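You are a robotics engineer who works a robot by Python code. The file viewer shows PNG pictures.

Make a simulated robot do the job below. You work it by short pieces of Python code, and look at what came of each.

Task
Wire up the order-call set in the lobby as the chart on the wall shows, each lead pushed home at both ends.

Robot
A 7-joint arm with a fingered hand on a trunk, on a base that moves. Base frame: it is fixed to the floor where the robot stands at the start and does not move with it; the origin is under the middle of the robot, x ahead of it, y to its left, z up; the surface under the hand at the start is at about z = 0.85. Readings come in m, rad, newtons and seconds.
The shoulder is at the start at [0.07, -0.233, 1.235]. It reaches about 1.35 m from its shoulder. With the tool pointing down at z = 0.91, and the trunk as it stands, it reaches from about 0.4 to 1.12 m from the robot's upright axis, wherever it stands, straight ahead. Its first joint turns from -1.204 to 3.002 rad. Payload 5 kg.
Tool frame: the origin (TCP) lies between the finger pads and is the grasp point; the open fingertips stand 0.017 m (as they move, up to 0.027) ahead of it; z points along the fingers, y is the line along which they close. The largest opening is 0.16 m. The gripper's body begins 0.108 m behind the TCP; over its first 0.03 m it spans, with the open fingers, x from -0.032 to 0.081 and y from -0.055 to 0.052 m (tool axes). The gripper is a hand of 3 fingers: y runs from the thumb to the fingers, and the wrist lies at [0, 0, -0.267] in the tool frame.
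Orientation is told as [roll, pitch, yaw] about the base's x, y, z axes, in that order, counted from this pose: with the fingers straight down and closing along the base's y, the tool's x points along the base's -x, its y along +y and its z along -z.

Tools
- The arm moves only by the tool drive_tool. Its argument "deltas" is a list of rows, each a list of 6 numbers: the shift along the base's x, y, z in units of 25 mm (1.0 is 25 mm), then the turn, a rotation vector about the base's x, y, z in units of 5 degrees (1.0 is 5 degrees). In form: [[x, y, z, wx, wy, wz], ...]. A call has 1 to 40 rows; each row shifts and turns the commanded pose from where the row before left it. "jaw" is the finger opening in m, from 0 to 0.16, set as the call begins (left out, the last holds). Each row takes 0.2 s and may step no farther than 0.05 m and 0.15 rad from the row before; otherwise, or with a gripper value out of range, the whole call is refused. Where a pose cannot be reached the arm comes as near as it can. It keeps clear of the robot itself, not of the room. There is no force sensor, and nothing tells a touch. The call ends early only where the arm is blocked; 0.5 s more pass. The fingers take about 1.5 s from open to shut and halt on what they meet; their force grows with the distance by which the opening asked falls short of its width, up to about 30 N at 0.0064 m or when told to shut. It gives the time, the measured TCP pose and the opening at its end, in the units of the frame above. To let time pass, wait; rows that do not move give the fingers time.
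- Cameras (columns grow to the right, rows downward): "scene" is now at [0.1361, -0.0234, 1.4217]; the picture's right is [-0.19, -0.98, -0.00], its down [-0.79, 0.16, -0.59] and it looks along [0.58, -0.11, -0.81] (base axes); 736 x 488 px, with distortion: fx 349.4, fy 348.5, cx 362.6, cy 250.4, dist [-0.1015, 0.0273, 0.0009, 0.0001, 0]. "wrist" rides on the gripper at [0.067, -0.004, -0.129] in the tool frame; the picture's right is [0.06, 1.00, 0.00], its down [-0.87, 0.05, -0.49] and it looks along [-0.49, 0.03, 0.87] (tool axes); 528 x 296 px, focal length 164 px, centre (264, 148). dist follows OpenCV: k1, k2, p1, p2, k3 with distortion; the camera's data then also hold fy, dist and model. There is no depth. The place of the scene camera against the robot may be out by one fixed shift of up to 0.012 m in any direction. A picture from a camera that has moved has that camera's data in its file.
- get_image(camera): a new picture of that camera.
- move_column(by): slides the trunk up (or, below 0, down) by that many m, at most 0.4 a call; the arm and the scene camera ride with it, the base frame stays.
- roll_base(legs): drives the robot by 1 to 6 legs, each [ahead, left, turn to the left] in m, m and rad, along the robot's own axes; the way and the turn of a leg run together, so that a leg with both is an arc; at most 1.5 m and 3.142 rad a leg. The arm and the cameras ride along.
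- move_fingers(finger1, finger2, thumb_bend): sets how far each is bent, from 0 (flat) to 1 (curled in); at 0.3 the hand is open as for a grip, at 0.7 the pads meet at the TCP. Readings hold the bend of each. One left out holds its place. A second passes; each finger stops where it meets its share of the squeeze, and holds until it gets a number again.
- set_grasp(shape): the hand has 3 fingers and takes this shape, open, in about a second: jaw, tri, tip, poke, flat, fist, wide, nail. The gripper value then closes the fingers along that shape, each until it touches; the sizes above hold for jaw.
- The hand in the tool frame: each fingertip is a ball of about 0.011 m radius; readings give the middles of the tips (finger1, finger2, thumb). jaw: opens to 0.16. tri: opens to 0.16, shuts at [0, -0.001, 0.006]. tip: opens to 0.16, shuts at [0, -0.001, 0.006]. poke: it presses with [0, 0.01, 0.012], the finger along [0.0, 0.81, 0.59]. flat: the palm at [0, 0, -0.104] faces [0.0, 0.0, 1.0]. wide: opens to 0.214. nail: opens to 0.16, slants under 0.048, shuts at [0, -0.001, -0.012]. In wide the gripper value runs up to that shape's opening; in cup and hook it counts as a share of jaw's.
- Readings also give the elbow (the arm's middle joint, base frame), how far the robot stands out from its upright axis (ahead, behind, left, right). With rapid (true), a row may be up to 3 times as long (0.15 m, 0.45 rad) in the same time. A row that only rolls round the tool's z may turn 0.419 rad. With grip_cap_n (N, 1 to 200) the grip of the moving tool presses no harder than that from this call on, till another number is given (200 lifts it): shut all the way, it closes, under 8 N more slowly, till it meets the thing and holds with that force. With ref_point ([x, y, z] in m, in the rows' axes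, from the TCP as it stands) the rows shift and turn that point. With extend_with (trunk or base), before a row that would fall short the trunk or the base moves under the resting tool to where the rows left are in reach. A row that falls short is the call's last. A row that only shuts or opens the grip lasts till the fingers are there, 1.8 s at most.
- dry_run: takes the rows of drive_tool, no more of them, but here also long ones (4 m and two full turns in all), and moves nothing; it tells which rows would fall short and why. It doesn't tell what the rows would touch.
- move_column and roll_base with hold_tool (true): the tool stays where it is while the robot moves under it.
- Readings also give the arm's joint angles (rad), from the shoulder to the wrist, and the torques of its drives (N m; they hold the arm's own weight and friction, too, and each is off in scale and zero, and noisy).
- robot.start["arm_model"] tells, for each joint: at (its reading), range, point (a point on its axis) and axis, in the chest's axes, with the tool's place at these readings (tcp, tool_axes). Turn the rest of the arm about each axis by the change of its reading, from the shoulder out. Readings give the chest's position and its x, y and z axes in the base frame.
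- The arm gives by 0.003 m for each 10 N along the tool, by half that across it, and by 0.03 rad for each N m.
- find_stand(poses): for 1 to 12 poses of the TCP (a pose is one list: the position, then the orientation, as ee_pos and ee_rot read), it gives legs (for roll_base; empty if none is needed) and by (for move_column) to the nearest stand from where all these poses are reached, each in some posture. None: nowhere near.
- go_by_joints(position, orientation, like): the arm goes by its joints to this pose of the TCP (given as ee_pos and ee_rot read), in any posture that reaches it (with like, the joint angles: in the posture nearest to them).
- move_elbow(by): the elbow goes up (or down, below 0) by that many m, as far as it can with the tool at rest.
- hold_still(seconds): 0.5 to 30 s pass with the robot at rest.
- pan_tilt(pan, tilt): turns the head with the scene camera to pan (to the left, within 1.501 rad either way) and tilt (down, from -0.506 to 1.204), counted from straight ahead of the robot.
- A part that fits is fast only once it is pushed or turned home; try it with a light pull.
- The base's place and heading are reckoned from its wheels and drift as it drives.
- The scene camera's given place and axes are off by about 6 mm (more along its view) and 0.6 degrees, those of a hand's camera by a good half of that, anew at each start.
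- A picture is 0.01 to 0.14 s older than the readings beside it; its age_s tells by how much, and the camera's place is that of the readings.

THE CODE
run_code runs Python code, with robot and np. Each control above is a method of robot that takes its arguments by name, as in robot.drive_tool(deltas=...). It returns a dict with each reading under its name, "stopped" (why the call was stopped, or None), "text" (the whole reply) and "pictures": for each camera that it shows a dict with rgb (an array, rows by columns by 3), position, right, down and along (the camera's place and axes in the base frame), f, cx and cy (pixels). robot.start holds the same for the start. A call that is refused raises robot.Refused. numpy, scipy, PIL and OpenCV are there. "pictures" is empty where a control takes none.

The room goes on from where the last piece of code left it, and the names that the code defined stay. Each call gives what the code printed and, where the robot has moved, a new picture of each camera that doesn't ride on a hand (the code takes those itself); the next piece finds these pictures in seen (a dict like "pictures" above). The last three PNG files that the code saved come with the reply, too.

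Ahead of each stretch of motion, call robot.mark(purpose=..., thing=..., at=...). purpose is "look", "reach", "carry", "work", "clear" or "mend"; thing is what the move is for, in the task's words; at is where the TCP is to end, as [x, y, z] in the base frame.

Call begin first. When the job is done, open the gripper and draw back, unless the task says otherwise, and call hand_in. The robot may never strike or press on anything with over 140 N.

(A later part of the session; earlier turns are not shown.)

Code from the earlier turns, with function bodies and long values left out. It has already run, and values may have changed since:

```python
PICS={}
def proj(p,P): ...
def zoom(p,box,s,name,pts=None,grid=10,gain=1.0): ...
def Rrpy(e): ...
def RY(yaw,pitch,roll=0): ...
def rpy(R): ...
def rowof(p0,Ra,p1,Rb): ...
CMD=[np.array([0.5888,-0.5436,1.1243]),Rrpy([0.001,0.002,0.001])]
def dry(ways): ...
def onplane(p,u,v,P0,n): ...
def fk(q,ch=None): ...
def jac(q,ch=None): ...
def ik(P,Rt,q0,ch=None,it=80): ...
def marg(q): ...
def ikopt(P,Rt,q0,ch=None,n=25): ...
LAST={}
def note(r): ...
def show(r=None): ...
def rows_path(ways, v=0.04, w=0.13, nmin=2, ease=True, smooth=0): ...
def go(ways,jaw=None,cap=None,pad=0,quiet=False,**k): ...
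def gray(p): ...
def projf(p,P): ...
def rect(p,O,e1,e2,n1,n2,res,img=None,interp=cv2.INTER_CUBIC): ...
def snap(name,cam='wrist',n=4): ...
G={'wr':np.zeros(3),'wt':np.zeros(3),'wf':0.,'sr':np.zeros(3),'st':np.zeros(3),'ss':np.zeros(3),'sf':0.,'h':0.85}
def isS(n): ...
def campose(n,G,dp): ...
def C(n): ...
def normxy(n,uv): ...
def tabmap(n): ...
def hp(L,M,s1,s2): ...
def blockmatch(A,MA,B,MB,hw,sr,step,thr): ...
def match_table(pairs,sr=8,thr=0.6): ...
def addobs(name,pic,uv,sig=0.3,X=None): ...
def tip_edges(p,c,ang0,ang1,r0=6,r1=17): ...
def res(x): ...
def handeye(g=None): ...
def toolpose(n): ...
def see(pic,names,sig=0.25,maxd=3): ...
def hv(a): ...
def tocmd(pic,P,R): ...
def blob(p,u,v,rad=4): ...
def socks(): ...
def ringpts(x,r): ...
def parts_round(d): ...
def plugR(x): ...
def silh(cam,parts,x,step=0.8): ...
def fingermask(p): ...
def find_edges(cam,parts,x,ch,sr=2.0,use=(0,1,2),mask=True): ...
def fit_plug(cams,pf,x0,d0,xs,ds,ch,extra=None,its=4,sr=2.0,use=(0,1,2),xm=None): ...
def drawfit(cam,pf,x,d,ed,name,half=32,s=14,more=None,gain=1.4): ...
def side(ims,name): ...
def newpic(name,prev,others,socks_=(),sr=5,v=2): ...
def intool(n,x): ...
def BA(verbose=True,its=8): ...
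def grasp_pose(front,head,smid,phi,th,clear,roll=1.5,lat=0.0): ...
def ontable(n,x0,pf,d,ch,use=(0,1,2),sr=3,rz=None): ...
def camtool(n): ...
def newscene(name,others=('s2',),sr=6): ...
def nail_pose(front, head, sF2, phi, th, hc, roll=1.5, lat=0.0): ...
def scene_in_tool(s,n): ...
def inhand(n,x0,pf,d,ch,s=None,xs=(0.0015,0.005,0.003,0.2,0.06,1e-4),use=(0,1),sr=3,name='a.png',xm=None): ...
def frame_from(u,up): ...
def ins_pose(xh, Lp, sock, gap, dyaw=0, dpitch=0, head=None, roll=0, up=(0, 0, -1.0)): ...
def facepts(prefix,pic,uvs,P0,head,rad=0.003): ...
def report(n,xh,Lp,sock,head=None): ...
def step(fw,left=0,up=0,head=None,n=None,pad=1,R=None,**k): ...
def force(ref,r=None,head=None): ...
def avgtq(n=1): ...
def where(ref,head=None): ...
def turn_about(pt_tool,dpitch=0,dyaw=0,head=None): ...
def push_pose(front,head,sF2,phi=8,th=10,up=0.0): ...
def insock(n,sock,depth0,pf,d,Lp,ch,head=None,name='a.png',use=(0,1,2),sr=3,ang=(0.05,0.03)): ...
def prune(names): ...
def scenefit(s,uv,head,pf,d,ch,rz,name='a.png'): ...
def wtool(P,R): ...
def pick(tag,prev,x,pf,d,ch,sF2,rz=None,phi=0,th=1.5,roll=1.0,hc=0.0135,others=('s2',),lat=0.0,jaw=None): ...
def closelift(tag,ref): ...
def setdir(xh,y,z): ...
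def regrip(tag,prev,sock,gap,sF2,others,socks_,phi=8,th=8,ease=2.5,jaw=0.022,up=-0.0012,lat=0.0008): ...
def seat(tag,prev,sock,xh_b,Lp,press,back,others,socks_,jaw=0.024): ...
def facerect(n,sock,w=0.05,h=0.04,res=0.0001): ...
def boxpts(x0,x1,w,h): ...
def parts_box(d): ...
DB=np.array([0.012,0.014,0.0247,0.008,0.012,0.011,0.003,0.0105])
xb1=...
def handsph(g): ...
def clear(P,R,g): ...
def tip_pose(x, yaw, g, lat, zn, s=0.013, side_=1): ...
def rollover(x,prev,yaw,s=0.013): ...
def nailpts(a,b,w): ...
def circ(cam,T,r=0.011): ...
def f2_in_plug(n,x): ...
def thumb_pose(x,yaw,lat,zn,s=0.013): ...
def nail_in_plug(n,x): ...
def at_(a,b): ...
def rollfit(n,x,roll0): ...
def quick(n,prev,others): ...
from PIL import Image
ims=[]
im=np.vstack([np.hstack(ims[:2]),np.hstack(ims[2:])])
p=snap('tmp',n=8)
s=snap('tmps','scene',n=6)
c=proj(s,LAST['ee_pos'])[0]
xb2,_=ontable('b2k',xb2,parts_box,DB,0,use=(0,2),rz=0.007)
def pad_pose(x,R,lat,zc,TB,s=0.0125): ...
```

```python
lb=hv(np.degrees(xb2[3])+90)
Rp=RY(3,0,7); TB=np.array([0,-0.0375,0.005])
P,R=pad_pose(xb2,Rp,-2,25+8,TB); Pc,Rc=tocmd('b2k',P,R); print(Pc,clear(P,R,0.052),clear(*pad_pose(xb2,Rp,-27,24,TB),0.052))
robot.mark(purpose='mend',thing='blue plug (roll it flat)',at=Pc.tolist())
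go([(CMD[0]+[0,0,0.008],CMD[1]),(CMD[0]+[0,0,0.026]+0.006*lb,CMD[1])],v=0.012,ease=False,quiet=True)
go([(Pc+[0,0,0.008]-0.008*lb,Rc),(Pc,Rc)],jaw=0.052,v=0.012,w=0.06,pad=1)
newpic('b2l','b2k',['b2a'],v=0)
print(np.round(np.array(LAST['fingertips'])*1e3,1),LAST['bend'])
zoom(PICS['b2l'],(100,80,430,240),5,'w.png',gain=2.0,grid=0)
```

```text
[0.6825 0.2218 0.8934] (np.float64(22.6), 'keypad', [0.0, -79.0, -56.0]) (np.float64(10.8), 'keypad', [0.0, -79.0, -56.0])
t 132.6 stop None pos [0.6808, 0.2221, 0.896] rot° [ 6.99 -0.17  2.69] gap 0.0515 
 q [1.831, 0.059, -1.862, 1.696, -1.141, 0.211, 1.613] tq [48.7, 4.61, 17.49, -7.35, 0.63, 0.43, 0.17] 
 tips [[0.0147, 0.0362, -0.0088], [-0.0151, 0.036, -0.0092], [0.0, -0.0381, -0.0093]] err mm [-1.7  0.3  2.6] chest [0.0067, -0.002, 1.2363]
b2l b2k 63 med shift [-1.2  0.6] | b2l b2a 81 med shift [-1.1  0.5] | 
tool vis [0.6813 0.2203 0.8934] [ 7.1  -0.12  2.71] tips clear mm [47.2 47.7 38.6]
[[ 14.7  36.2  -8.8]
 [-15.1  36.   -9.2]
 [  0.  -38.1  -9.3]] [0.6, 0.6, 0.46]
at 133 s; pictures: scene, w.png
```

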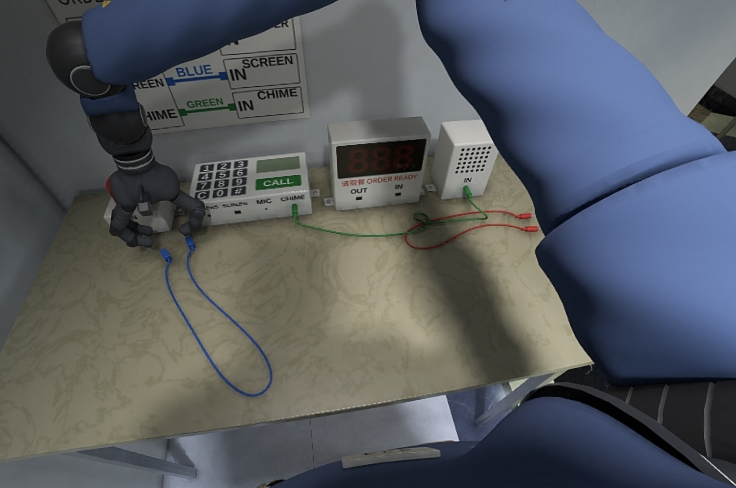

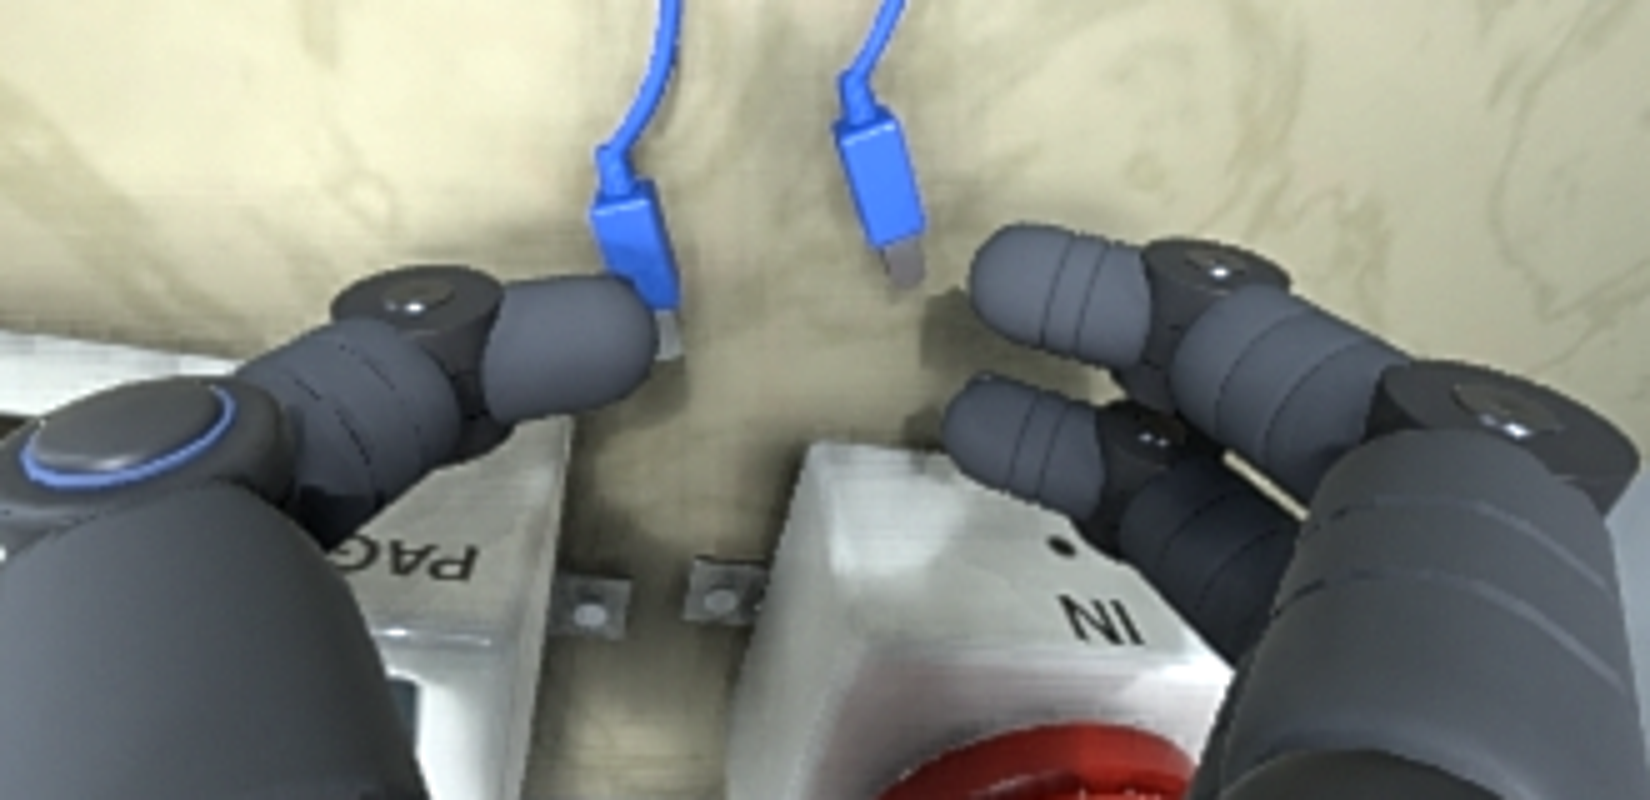

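```python
r=note(robot.move_fingers(thumb_bend=0.62)); print(r['text'][:600])
print(np.round(np.array(LAST['fingertips'])*1e3,1),LAST['bend'])
newpic('b2m','b2l',['b2a'],v=0)
zoom(PICS['b2m'],(100,80,430,240),5,'w.png',gain=2.0,grid=0)
s=snap('tmps','scene',n=6); c=proj(s,LAST['ee_pos'])[0]
zoom(s,(int(c[0]-50),int(c[1]-50),int(c[0]+50),int(c[1]+40)),10,'w3.png',gain=1.4,grid=0); del PICS['tmps']
```

```text
clock: 133.8
ee_pos: [0.6806, 0.2223, 0.896]
ee_rot: [0.122, -0.003, 0.047]
finger_gap: 0.0402
shape: fingers
bend: [0.6, 0.6, 0.64]
fingertips: [[0.0147, 0.0362, -0.0088], [-0.0151, 0.036, -0.0092], [-0.0003, -0.0172, -0.0061]]
joint angles: [1.831, 0.059, -1.862, 1.696, -1.141, 0.211, 1.613]
joint torques: [49.34, 4.7, 16.5, -7.06, 0.51, 0.6, 0.06]
elbow: [0.6149, -0.2296, 1.3692]
trunk travel left (down, up): [-0.625, 0.315]
robot x, y, heading: [-0.0009, -0.003, 0.001]
stands out: [0.73, 0.28, 0.307, 0.317]
chest position: [0.0066, -0.0019, 1.2363]
chest axes: [[1.0, 0.0, -0.005], [0.0, 1.
[[ 14.7  36.2  -8.8]
 [-15.1  36.   -9.2]
 [ -0.3 -17.2  -6.1]] [0.6, 0.6, 0.64]
b2m b2l 103 med shift [ 0.1 -0. ] | b2m b2a 80 med shift [ 0.1 -0. ] | 
tool vis [0.6812 0.2202 0.8934] [ 7.12 -0.13  2.72] tips clear mm [47.3 47.8 38.1]
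at 134 s; pictures: scene, w.png, w3.png
```

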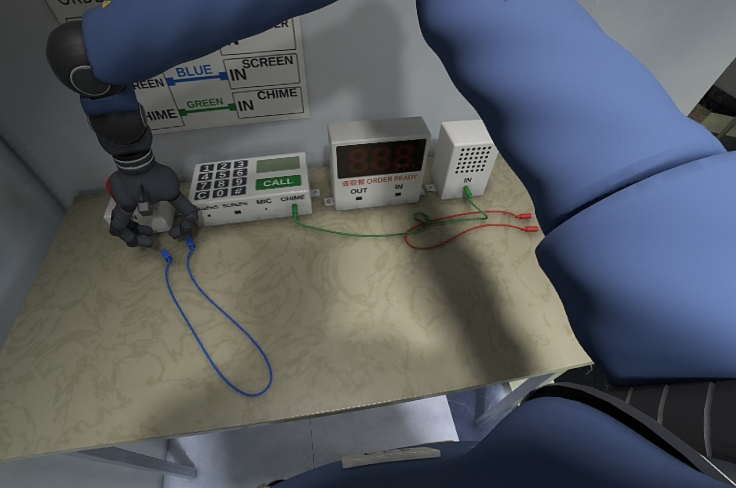

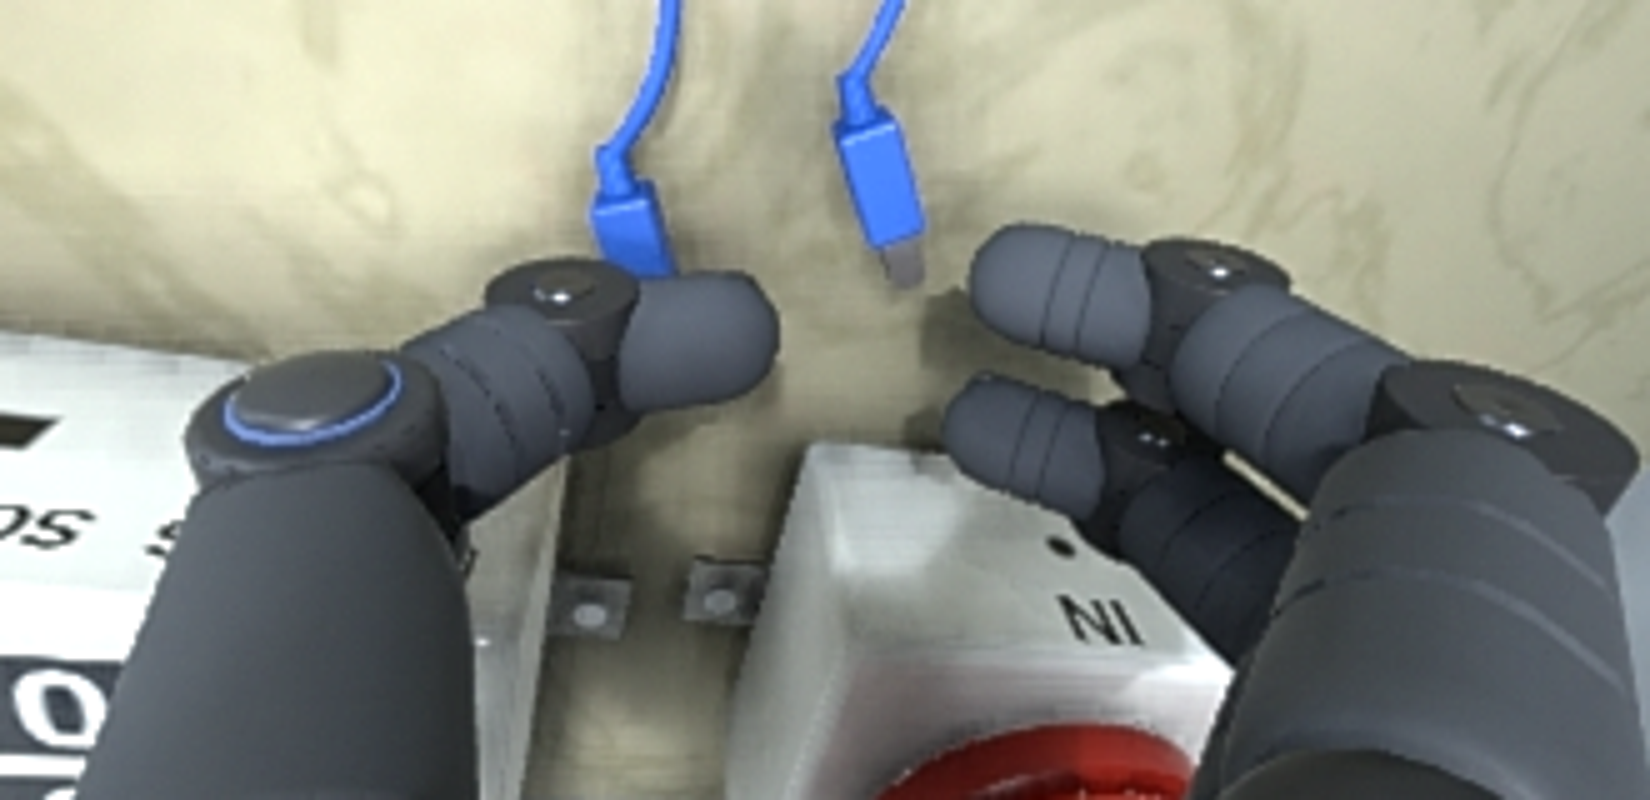

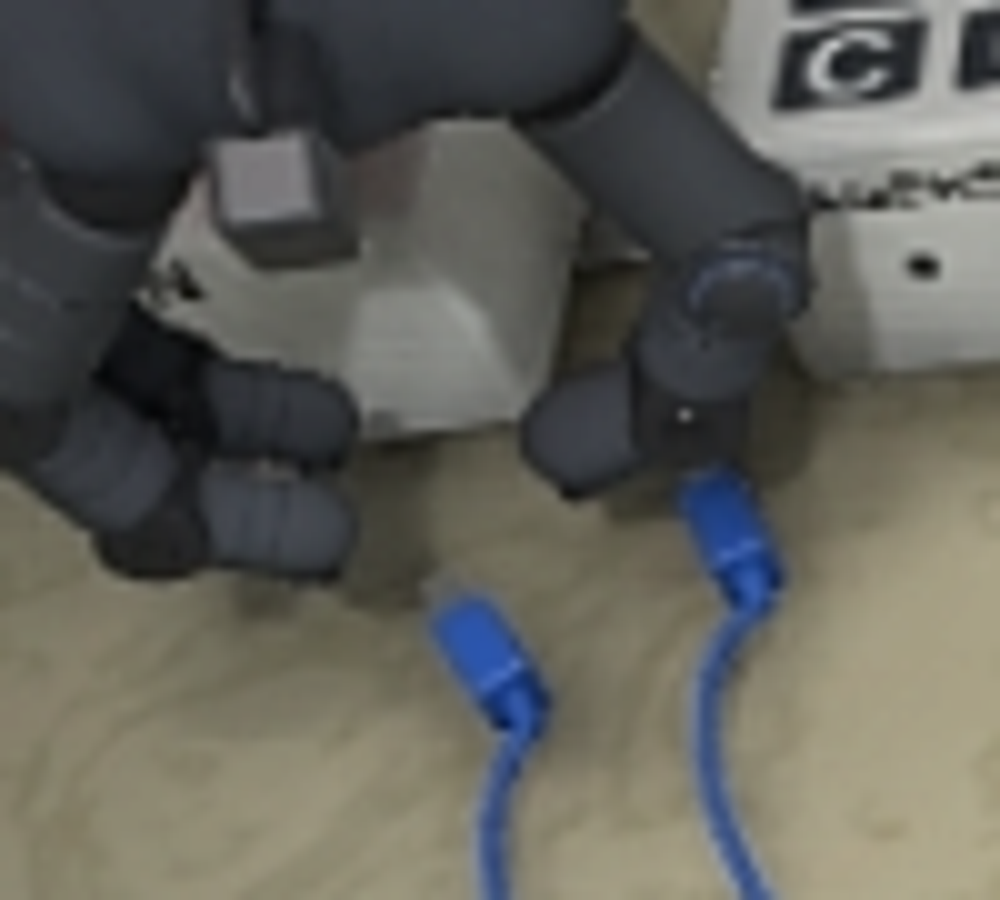

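```python
TB=np.array([0,-0.0265,0.006])
P,R=pad_pose(xb2,Rp,-2,25+6,TB); Pc,Rc=tocmd('b2m',P,R); print(Pc,CMD[0])
robot.mark(purpose='mend',thing='blue plug (roll it flat)',at=Pc.tolist())
note(robot.set_grasp(shape='tip'))
go([(Pc+[0,0,0.003],Rc),(Pc,Rc)],jaw=0.03,v=0.004,nmin=6,pad=1)
newpic('b2n','b2m',['b2a'],v=0)
print(np.round(np.array(LAST['fingertips'])*1e3,1),LAST['bend'])
def ball_in_plug(n,x,i=2):
    pv,Rv=toolpose(n); T=Rv@PICS[n]['tips'][i]+pv; hd_=np.degrees(x[3]); q=np.array([(T-x[:3])@hv(hd_),(T-x[:3])@hv(hd_+90),T[2]-G['h']])*1e3; print('ball',i,'(axial, lateral, height):',q.round(1)); return q
xb2,ed=ontable('b2n',xb2,parts_box,DB,0,use=(0,2),rz=0.007); ball_in_plug('b2n',xb2)
xb1,ed=ontable('b2l',xb1,parts_box,DB,0,use=(0,2),rz=0.007)
zoom(PICS['b2n'],(100,80,430,240),5,'w.png',gain=2.0,grid=0)
```

```text
[0.6835 0.2119 0.8898] [0.6825 0.2218 0.8934]
t 136.6 stop None pos [0.6813, 0.2125, 0.8905] rot° [ 6.99 -0.17  2.69] gap 0.0481 
 q [1.826, 0.075, -1.866, 1.709, -1.141, 0.202, 1.606] tq [49.12, 4.05, 16.65, -7.13, 0.62, 0.46, 0.14] 
 tips [[0.0152, 0.0293, 0.0069], [-0.015, 0.0276, 0.0066], [0.0004, -0.0428, 0.0049]] err mm [-2.2  0.6  0.7] chest [0.0067, -0.002, 1.2363]
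b2n b2m 99 med shift [ 2.  -0.9] | b2n b2a 82 med shift [ 2.  -0.9] | 
tool vis [0.6819 0.2105 0.8891] [ 7.12 -0.09  2.73] tips clear mm [26.6 26.7 19.6]
[[ 15.2  29.3   6.9]
 [-15.   27.6   6.6]
 [  0.4 -42.8   4.9]] [0.61, 0.61, 0.55]
plug [0.6959 0.1899 0.8553] 16.3 tips in plug frame mm [[-15.4, 56.4, 30.6], [13.5, 47.7, 30.7], [-17.9, -16.8, 23.6]]
ball 2 (axial, lateral, height): [-17.9 -16.8  30.6]
plug [0.6756 0.2418 0.8554] 23.1 tips in plug frame mm [[-4.8, 15.7, 51.2], [23.0, 5.1, 51.6], [-16.7, -58.6, 42.5]]
at 137 s; pictures: scene, w.png
```

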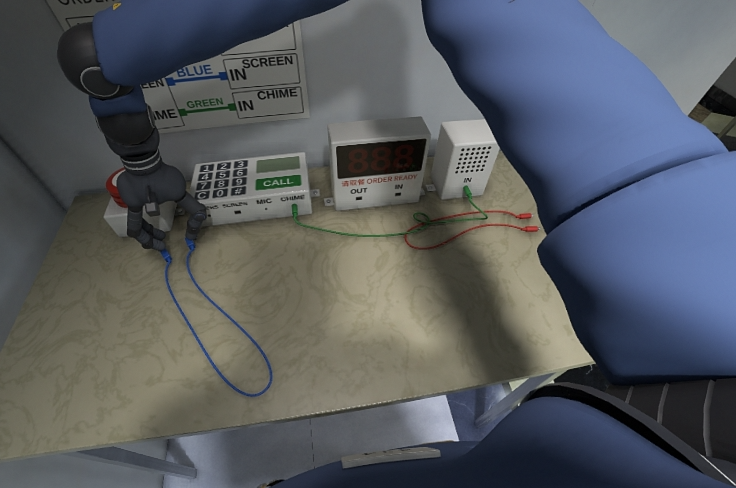

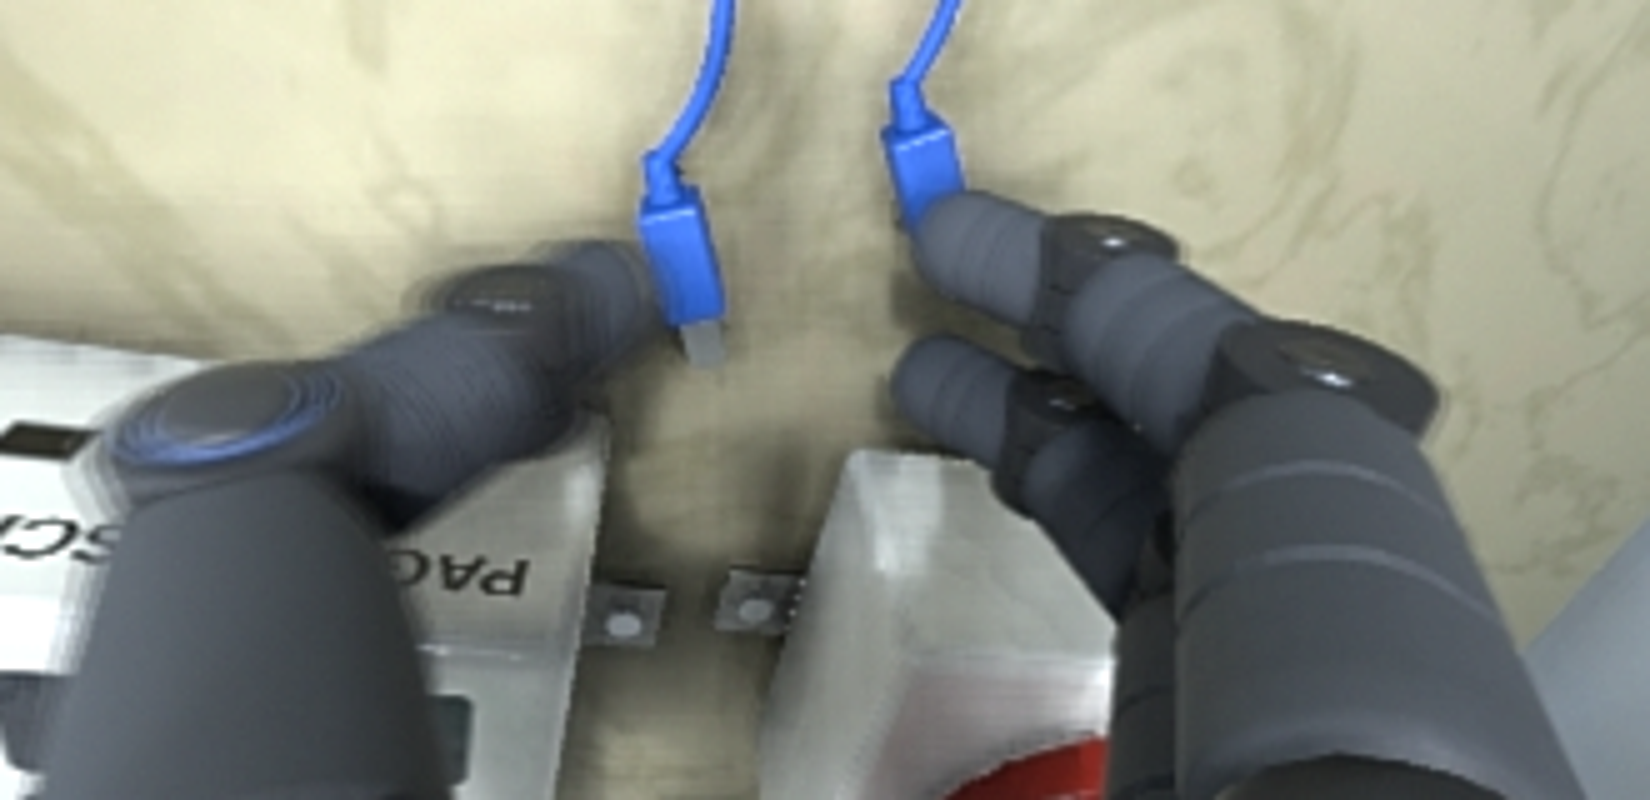

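```python
r=robot.get_image(camera='wrist'); print([k for k in r])
if 'fingertips' in r: note(r)
newpic('b2n','b2m',['b2a'],v=0)
print(np.round(np.array(LAST['fingertips'])*1e3,1),LAST['bend'])
ball_in_plug('b2n',xb2)
pv,Rv=toolpose('b2n'); pts=[proj(C('b2n'),Rv@t+pv)[0] for t in PICS['b2n']['tips']]
zoom(PICS['b2n'],(100,80,430,240),5,'w.png',gain=2.0,grid=0,pts=pts)
```

```text
['stopped', 'text', 'taken', 'pictures']
b2n b2m 99 med shift [ 1.9 -0.9] | b2n b2a 82 med shift [ 2.  -0.9] | 
tool vis [0.6819 0.2105 0.8892] [ 7.12 -0.08  2.73] tips clear mm [26.6 26.7 19.7]
[[ 15.2  29.3   6.9]
 [-15.   27.6   6.6]
 [  0.4 -42.8   4.9]] [0.61, 0.61, 0.55]
ball 2 (axial, lateral, height): [-17.8 -16.8  30.7]
at 137 s; pictures: w.png
```

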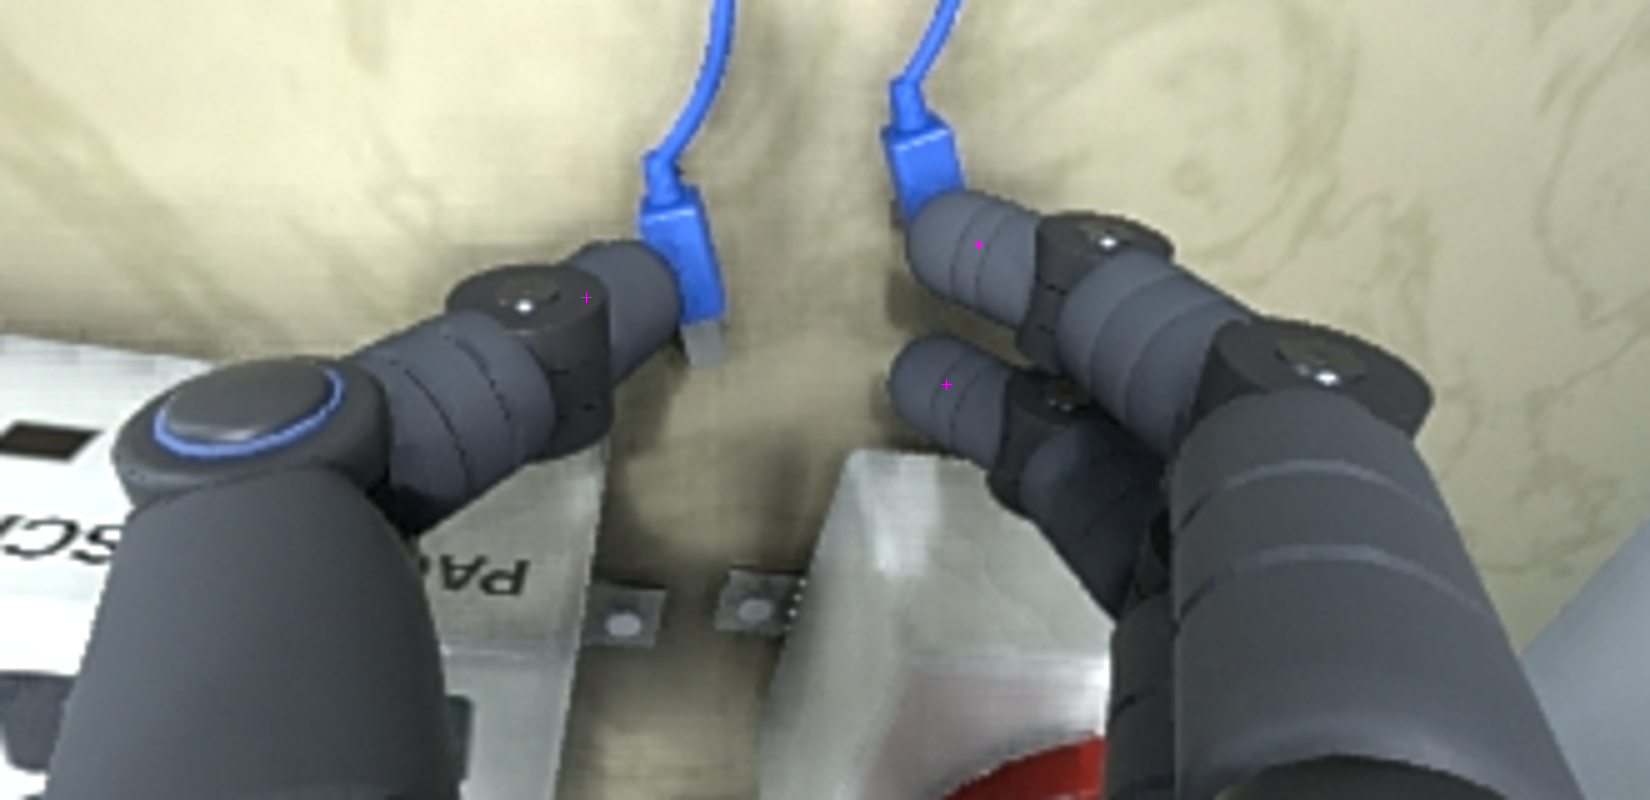

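```python
go([(CMD[0]+[0.0015,0,-0.003],CMD[1])],v=0.002,nmin=3,pad=1)
newpic('b2o','b2n',['b2a'],v=0)
print(np.round(np.array(LAST['fingertips'])*1e3,1),LAST['bend'])
qb=ball_in_plug('b2o',xb2); tq0=np.array(LAST['joint torques'])
pv,Rv=toolpose('b2o'); pts=[proj(C('b2o'),Rv@t+pv)[0] for t in PICS['b2o']['tips']]
zoom(PICS['b2o'],(100,80,430,240),5,'w.png',gain=2.0,grid=0,pts=pts)
```

```text
t 137.9 stop None pos [0.6839, 0.2119, 0.8877] rot° [ 6.99 -0.17  2.69] gap 0.0292 
 q [1.82, 0.073, -1.868, 1.703, -1.14, 0.201, 1.602] tq [49.46, 3.18, 17.64, -6.25, 0.58, 0.65, 0.25] 
 tips [[0.0152, 0.0265, 0.0062], [-0.0151, 0.0262, 0.0054], [-0.0005, -0.0266, 0.0047]] err mm [-1.1 -0.   0.9] chest [0.0066, -0.002, 1.2363]
b2o b2n 113 med shift [-1.2 -0.8] | b2o b2a 79 med shift [-1.1 -0.6] | 
tool vis [0.6836 0.2109 0.886 ] [ 7.1  -0.08  2.72] tips clear mm [23.8 24.6 18.7]
[[ 15.2  26.5   6.2]
 [-15.1  26.2   5.4]
 [ -0.5 -26.6   4.7]] [0.62, 0.62, 0.63]
ball 2 (axial, lateral, height): [-11.5  -1.5  29.7]
at 138 s; pictures: scene, w.png
```

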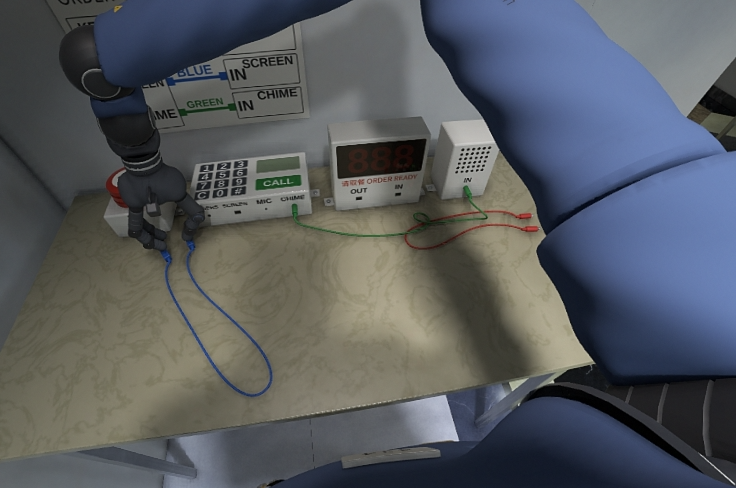

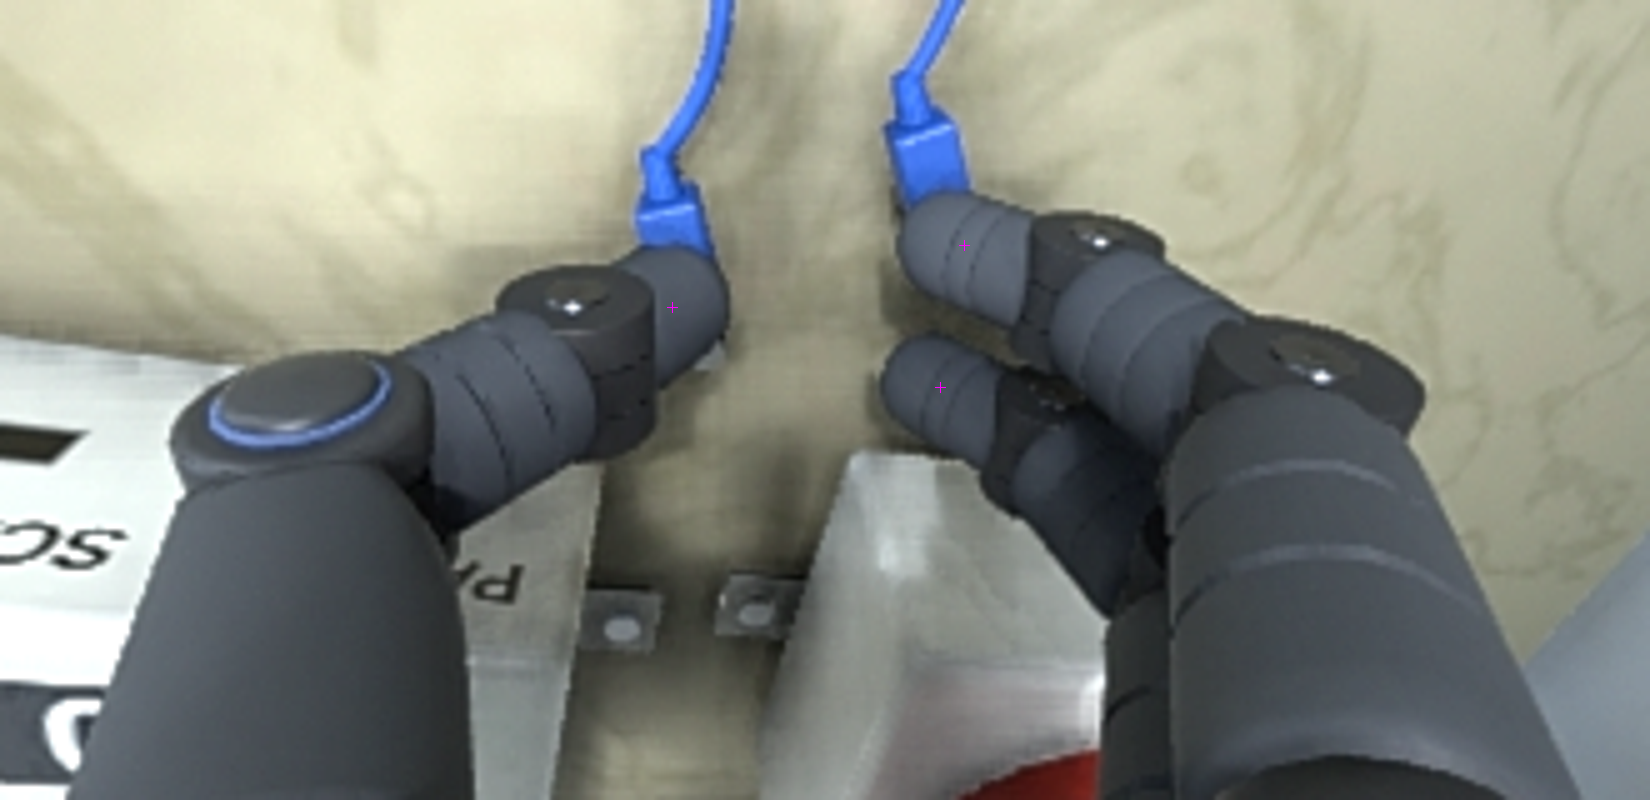

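```python
lb=hv(np.degrees(xb2[3])+90); P0=CMD[0].copy(); Rk=CMD[1].copy()
ways=[at_(-0.5,-4),at_(-0.7,-7.0),at_(-6,-6.3),at_(-12,-5.8),at_(-18,-6.6),at_(-23,-7.5),at_(-27,-6.5)]
robot.mark(purpose='work',thing='blue plug (roll it flat)',at=ways[-1][0].tolist())
go(ways,v=0.003,ease=False,pad=1)
newpic('b2p','b2o',['b2a'],v=0); ball_in_plug('b2p',xb2)
zoom(PICS['b2p'],(170,80,370,200),8,'w.png',gain=2.0,grid=10)
```

```text
t 140.6 stop None pos [0.6919, 0.1865, 0.8827] rot° [6.76 0.06 3.15] gap 0.0296 
 q [1.815, 0.113, -1.878, 1.716, -1.141, 0.199, 1.567] tq [49.89, 2.7, 16.61, -6.92, 0.69, 0.67, 0.14] 
 tips [[0.0152, 0.0265, 0.0062], [-0.0151, 0.0262, 0.0054], [0.0007, -0.0278, 0.0052]] err mm [-0.7  0.5  2.4] chest [0.0067, -0.0023, 1.2363]
b2p b2o 82 med shift [2.4 0.8] | b2p b2a 63 med shift [2.1 0.8] | 
tool vis [0.6918 0.1855 0.8797] [6.86 0.26 3.05] tips clear mm [17.4 18.  11.9]
ball 2 (axial, lateral, height): [-12.1 -29.1  22.9]
at 141 s; pictures: scene, w.png
```

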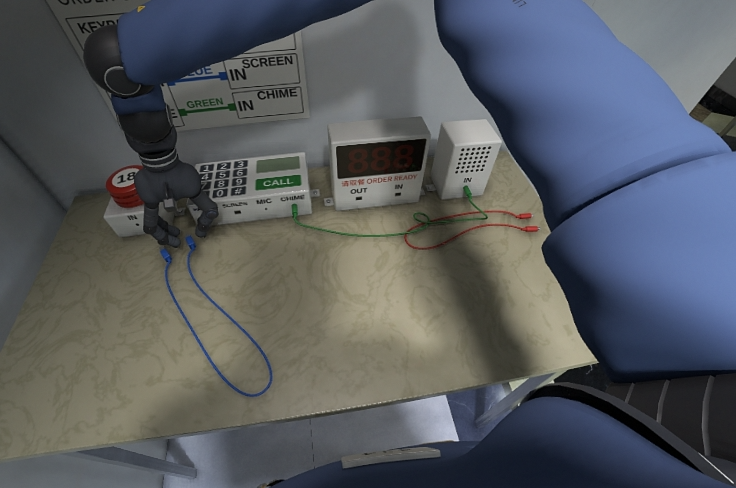

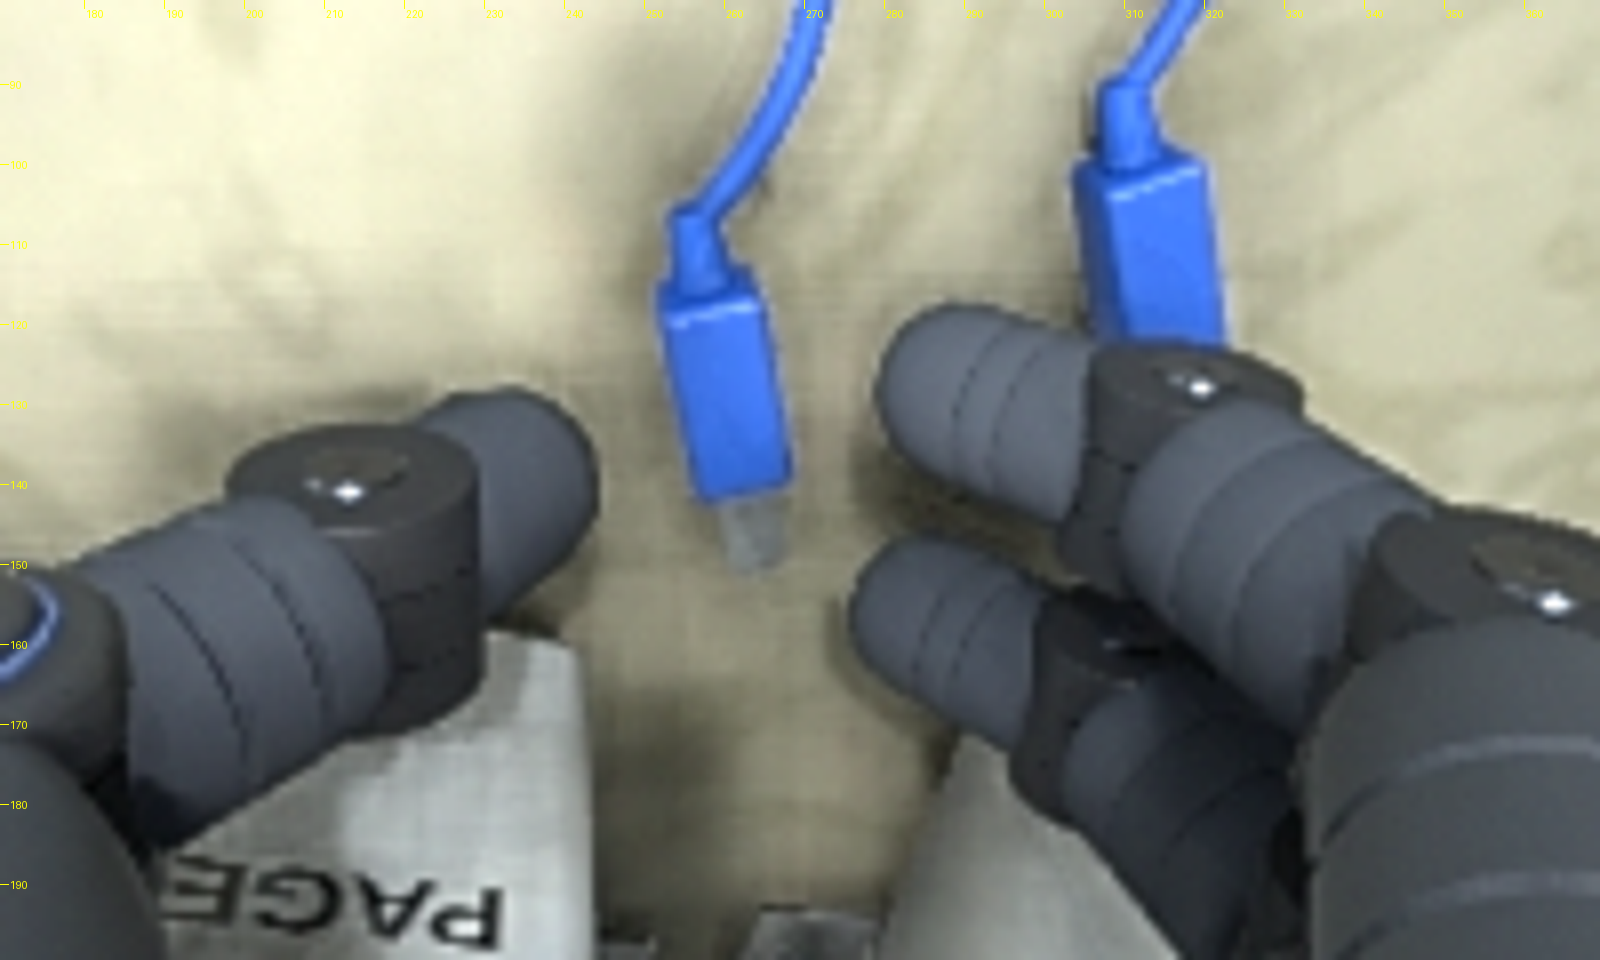

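```python
xn,ed=ontable('b2p',xb2,parts_box,DB,0,use=(0,2),rz=0.007); print('shift',((xn-xb2)[:3]@plugR(xb2)*1e3).round(2))
xn1,ed1=ontable('b2p',xb1,parts_box,DB,0,use=(0,2),rz=0.007); print('b1 shift',((xn1-xb1)[:3]@plugR(xb1)*1e3).round(2))
# free size fit from several views
xx,dd,ED,sd=fit_plug([C(k) for k in ['b2p']],parts_box,xn,DB,[0.003]*3+[0.05,0.003,0.1],[0.003,0.003,0.002,1e-5,1e-5,1e-5,1e-5,1e-5],0,use=(0,2),sr=2.5,its=6)
print(xx,np.round(np.array(dd)*1e3,1),np.round(sd*1e3,1), DB)
def rect(n,c,half=0.06,px=5000,z=0.002):
    g=np.arange(-half,half,1/px); X,Y=np.meshgrid(c[0]-g,c[1]-g,indexing='ij'); P=np.c_[X.ravel(),Y.ravel(),np.full(X.size,G['h']+z)]
    uv=np.c_[projf(C(n),P)].astype(np.float32).reshape(*X.shape,2)
    import cv2
    return np.clip(cv2.remap(PICS[n]['rgb'],uv[...,0],uv[...,1],cv2.INTER_CUBIC)*1.5,0,255).astype(np.uint8)
side([rect(k,[0.65,0.2],px=4000) for k in ['b2a','b2j','b2n','b2p']],'w.png')
side([drawfit(C('b2p'),parts_box,xn,DB,ed,None),drawfit(C('b2l'),parts_box,xb1,DB,None,None)],'w2.png')
```

```text
plug [0.6965 0.1885 0.8554] 16.5 tips in plug frame mm [[-13.8, 28.3, 21.4], [15.5, 20.9, 22.0], [-12.3, -27.6, 15.8]]
shift [ 0.13 -1.45  0.03]
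plug [0.6752 0.2424 0.8554] 24.2 tips in plug frame mm [[-12.5, -27.9, 21.4], [15.6, -39.2, 22.0], [-18.5, -83.6, 15.8]]
b1 shift [-0.16  0.65 -0.01]
[ 0.6959  0.1882  0.8573  0.2859 -0.0012  0.0035] [12.7 15.6 24.4  8.  12.  11.   3.  10.5] [ 1.2  0.5  2.1  6.9  3.  17.5  0.2  1.4  0.9  0.   0.   0.   0.   0. ] [0.012  0.014  0.0247 0.008  0.012  0.011  0.003  0.0105]
at 141 s; pictures: w.png, w2.png
```

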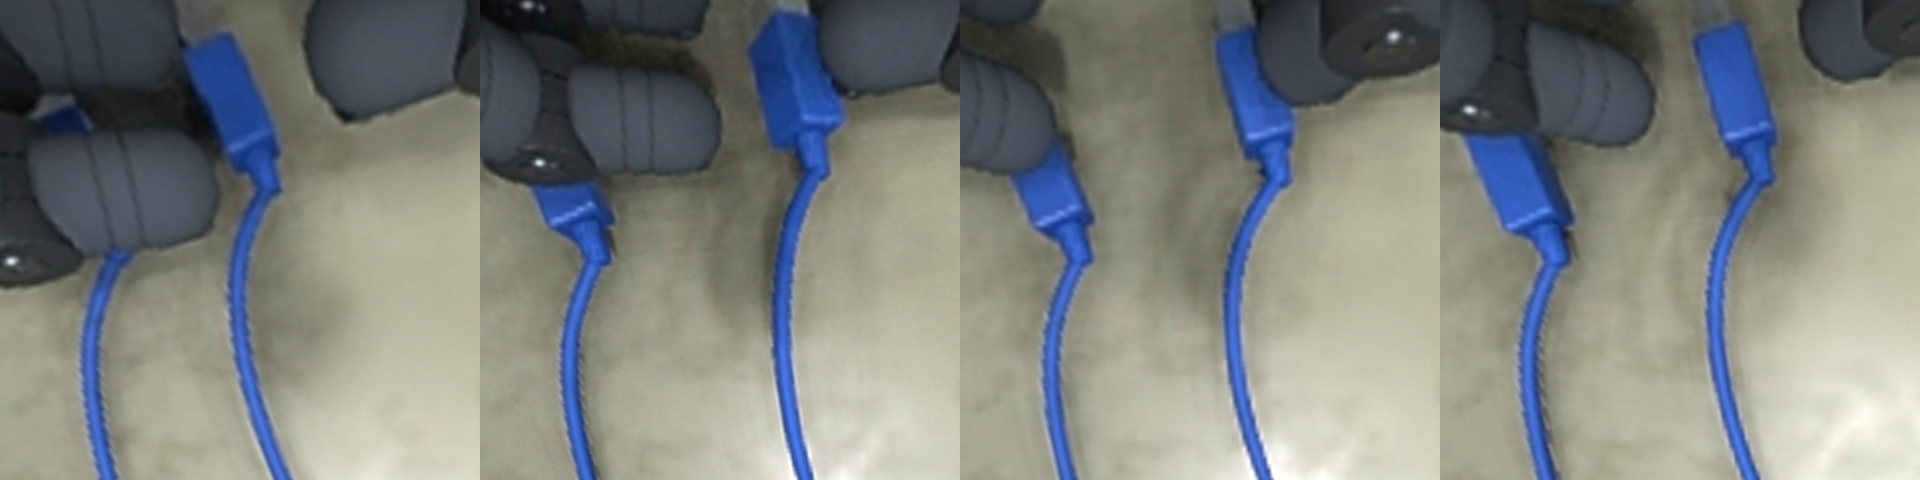

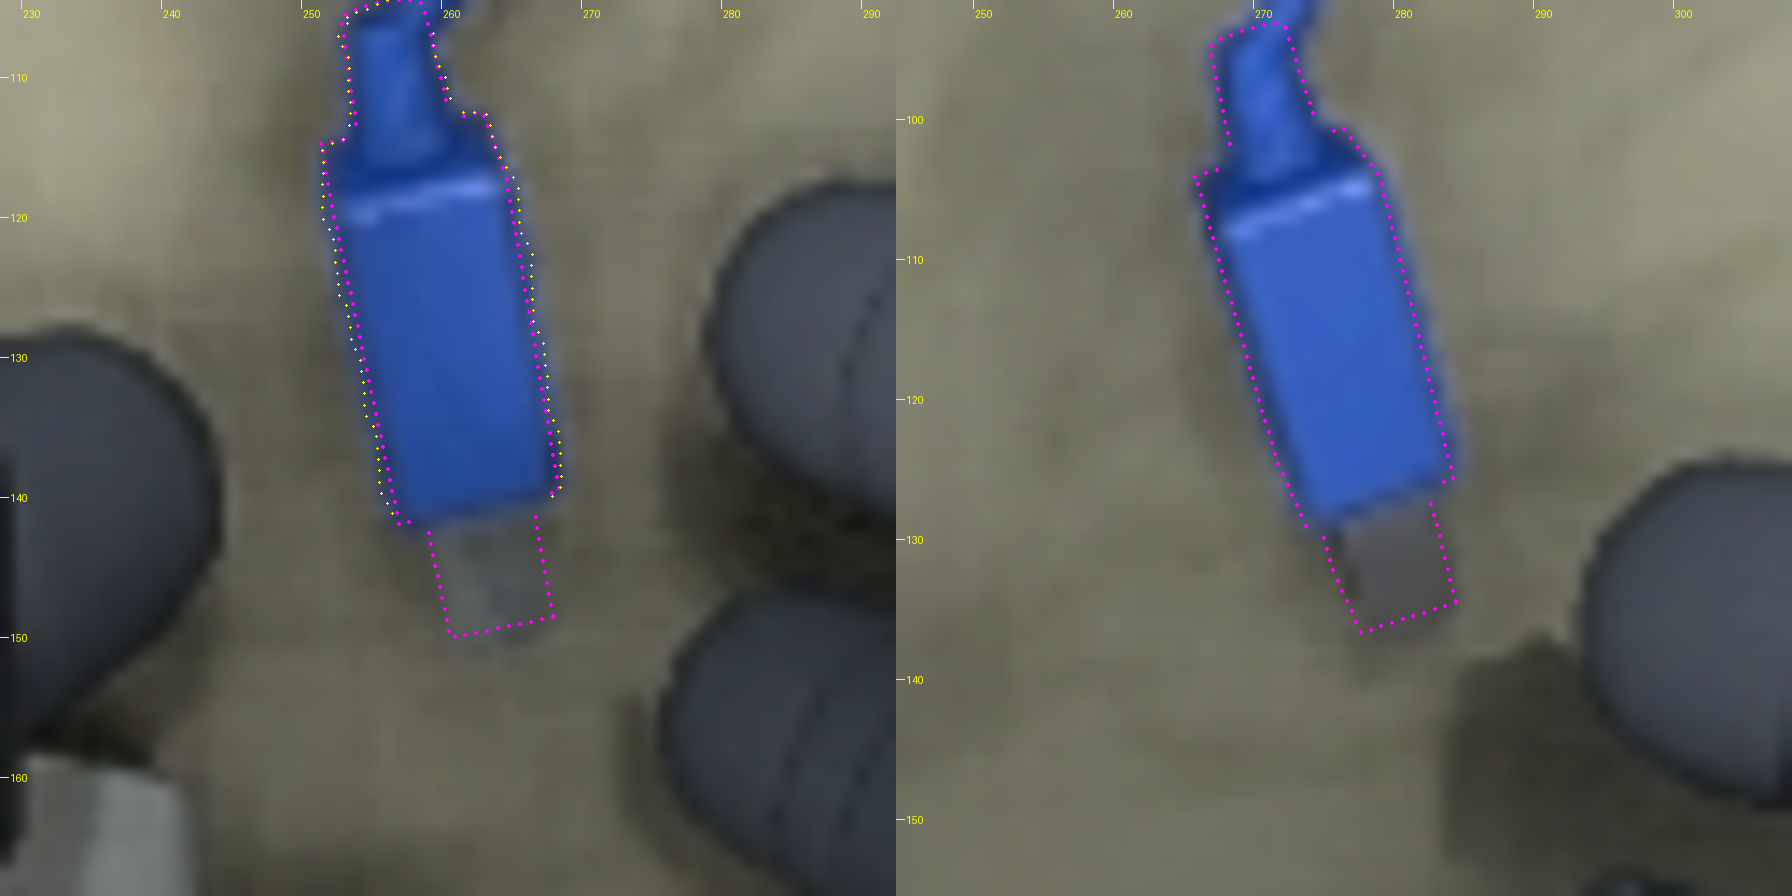

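```python
ims=[]
for k in ['g1b','g1l','g1p','c1a','c1o','g2f','k1a','k1r']:
    ims.append(np.clip(PICS[k]['rgb'][20:220,160:380]*1.3,0,255).astype(np.uint8))
im=np.vstack([np.hstack(ims[:4]),np.hstack(ims[4:])])
Image.fromarray(im).resize((im.shape[1]*2,im.shape[0]*2),Image.BICUBIC).save('w.png')
s=snap('tmps','scene',n=8); zoom(s,(140,180,560,410),4,'w3.png',gain=1.3,grid=0); del PICS['tmps']
try:
    import mujoco; print('mujoco',mujoco.__version__)
except Exception as e: print(e)
```

```text
mujoco 3.10.0
at 141 s; pictures: w.png, w3.png
```

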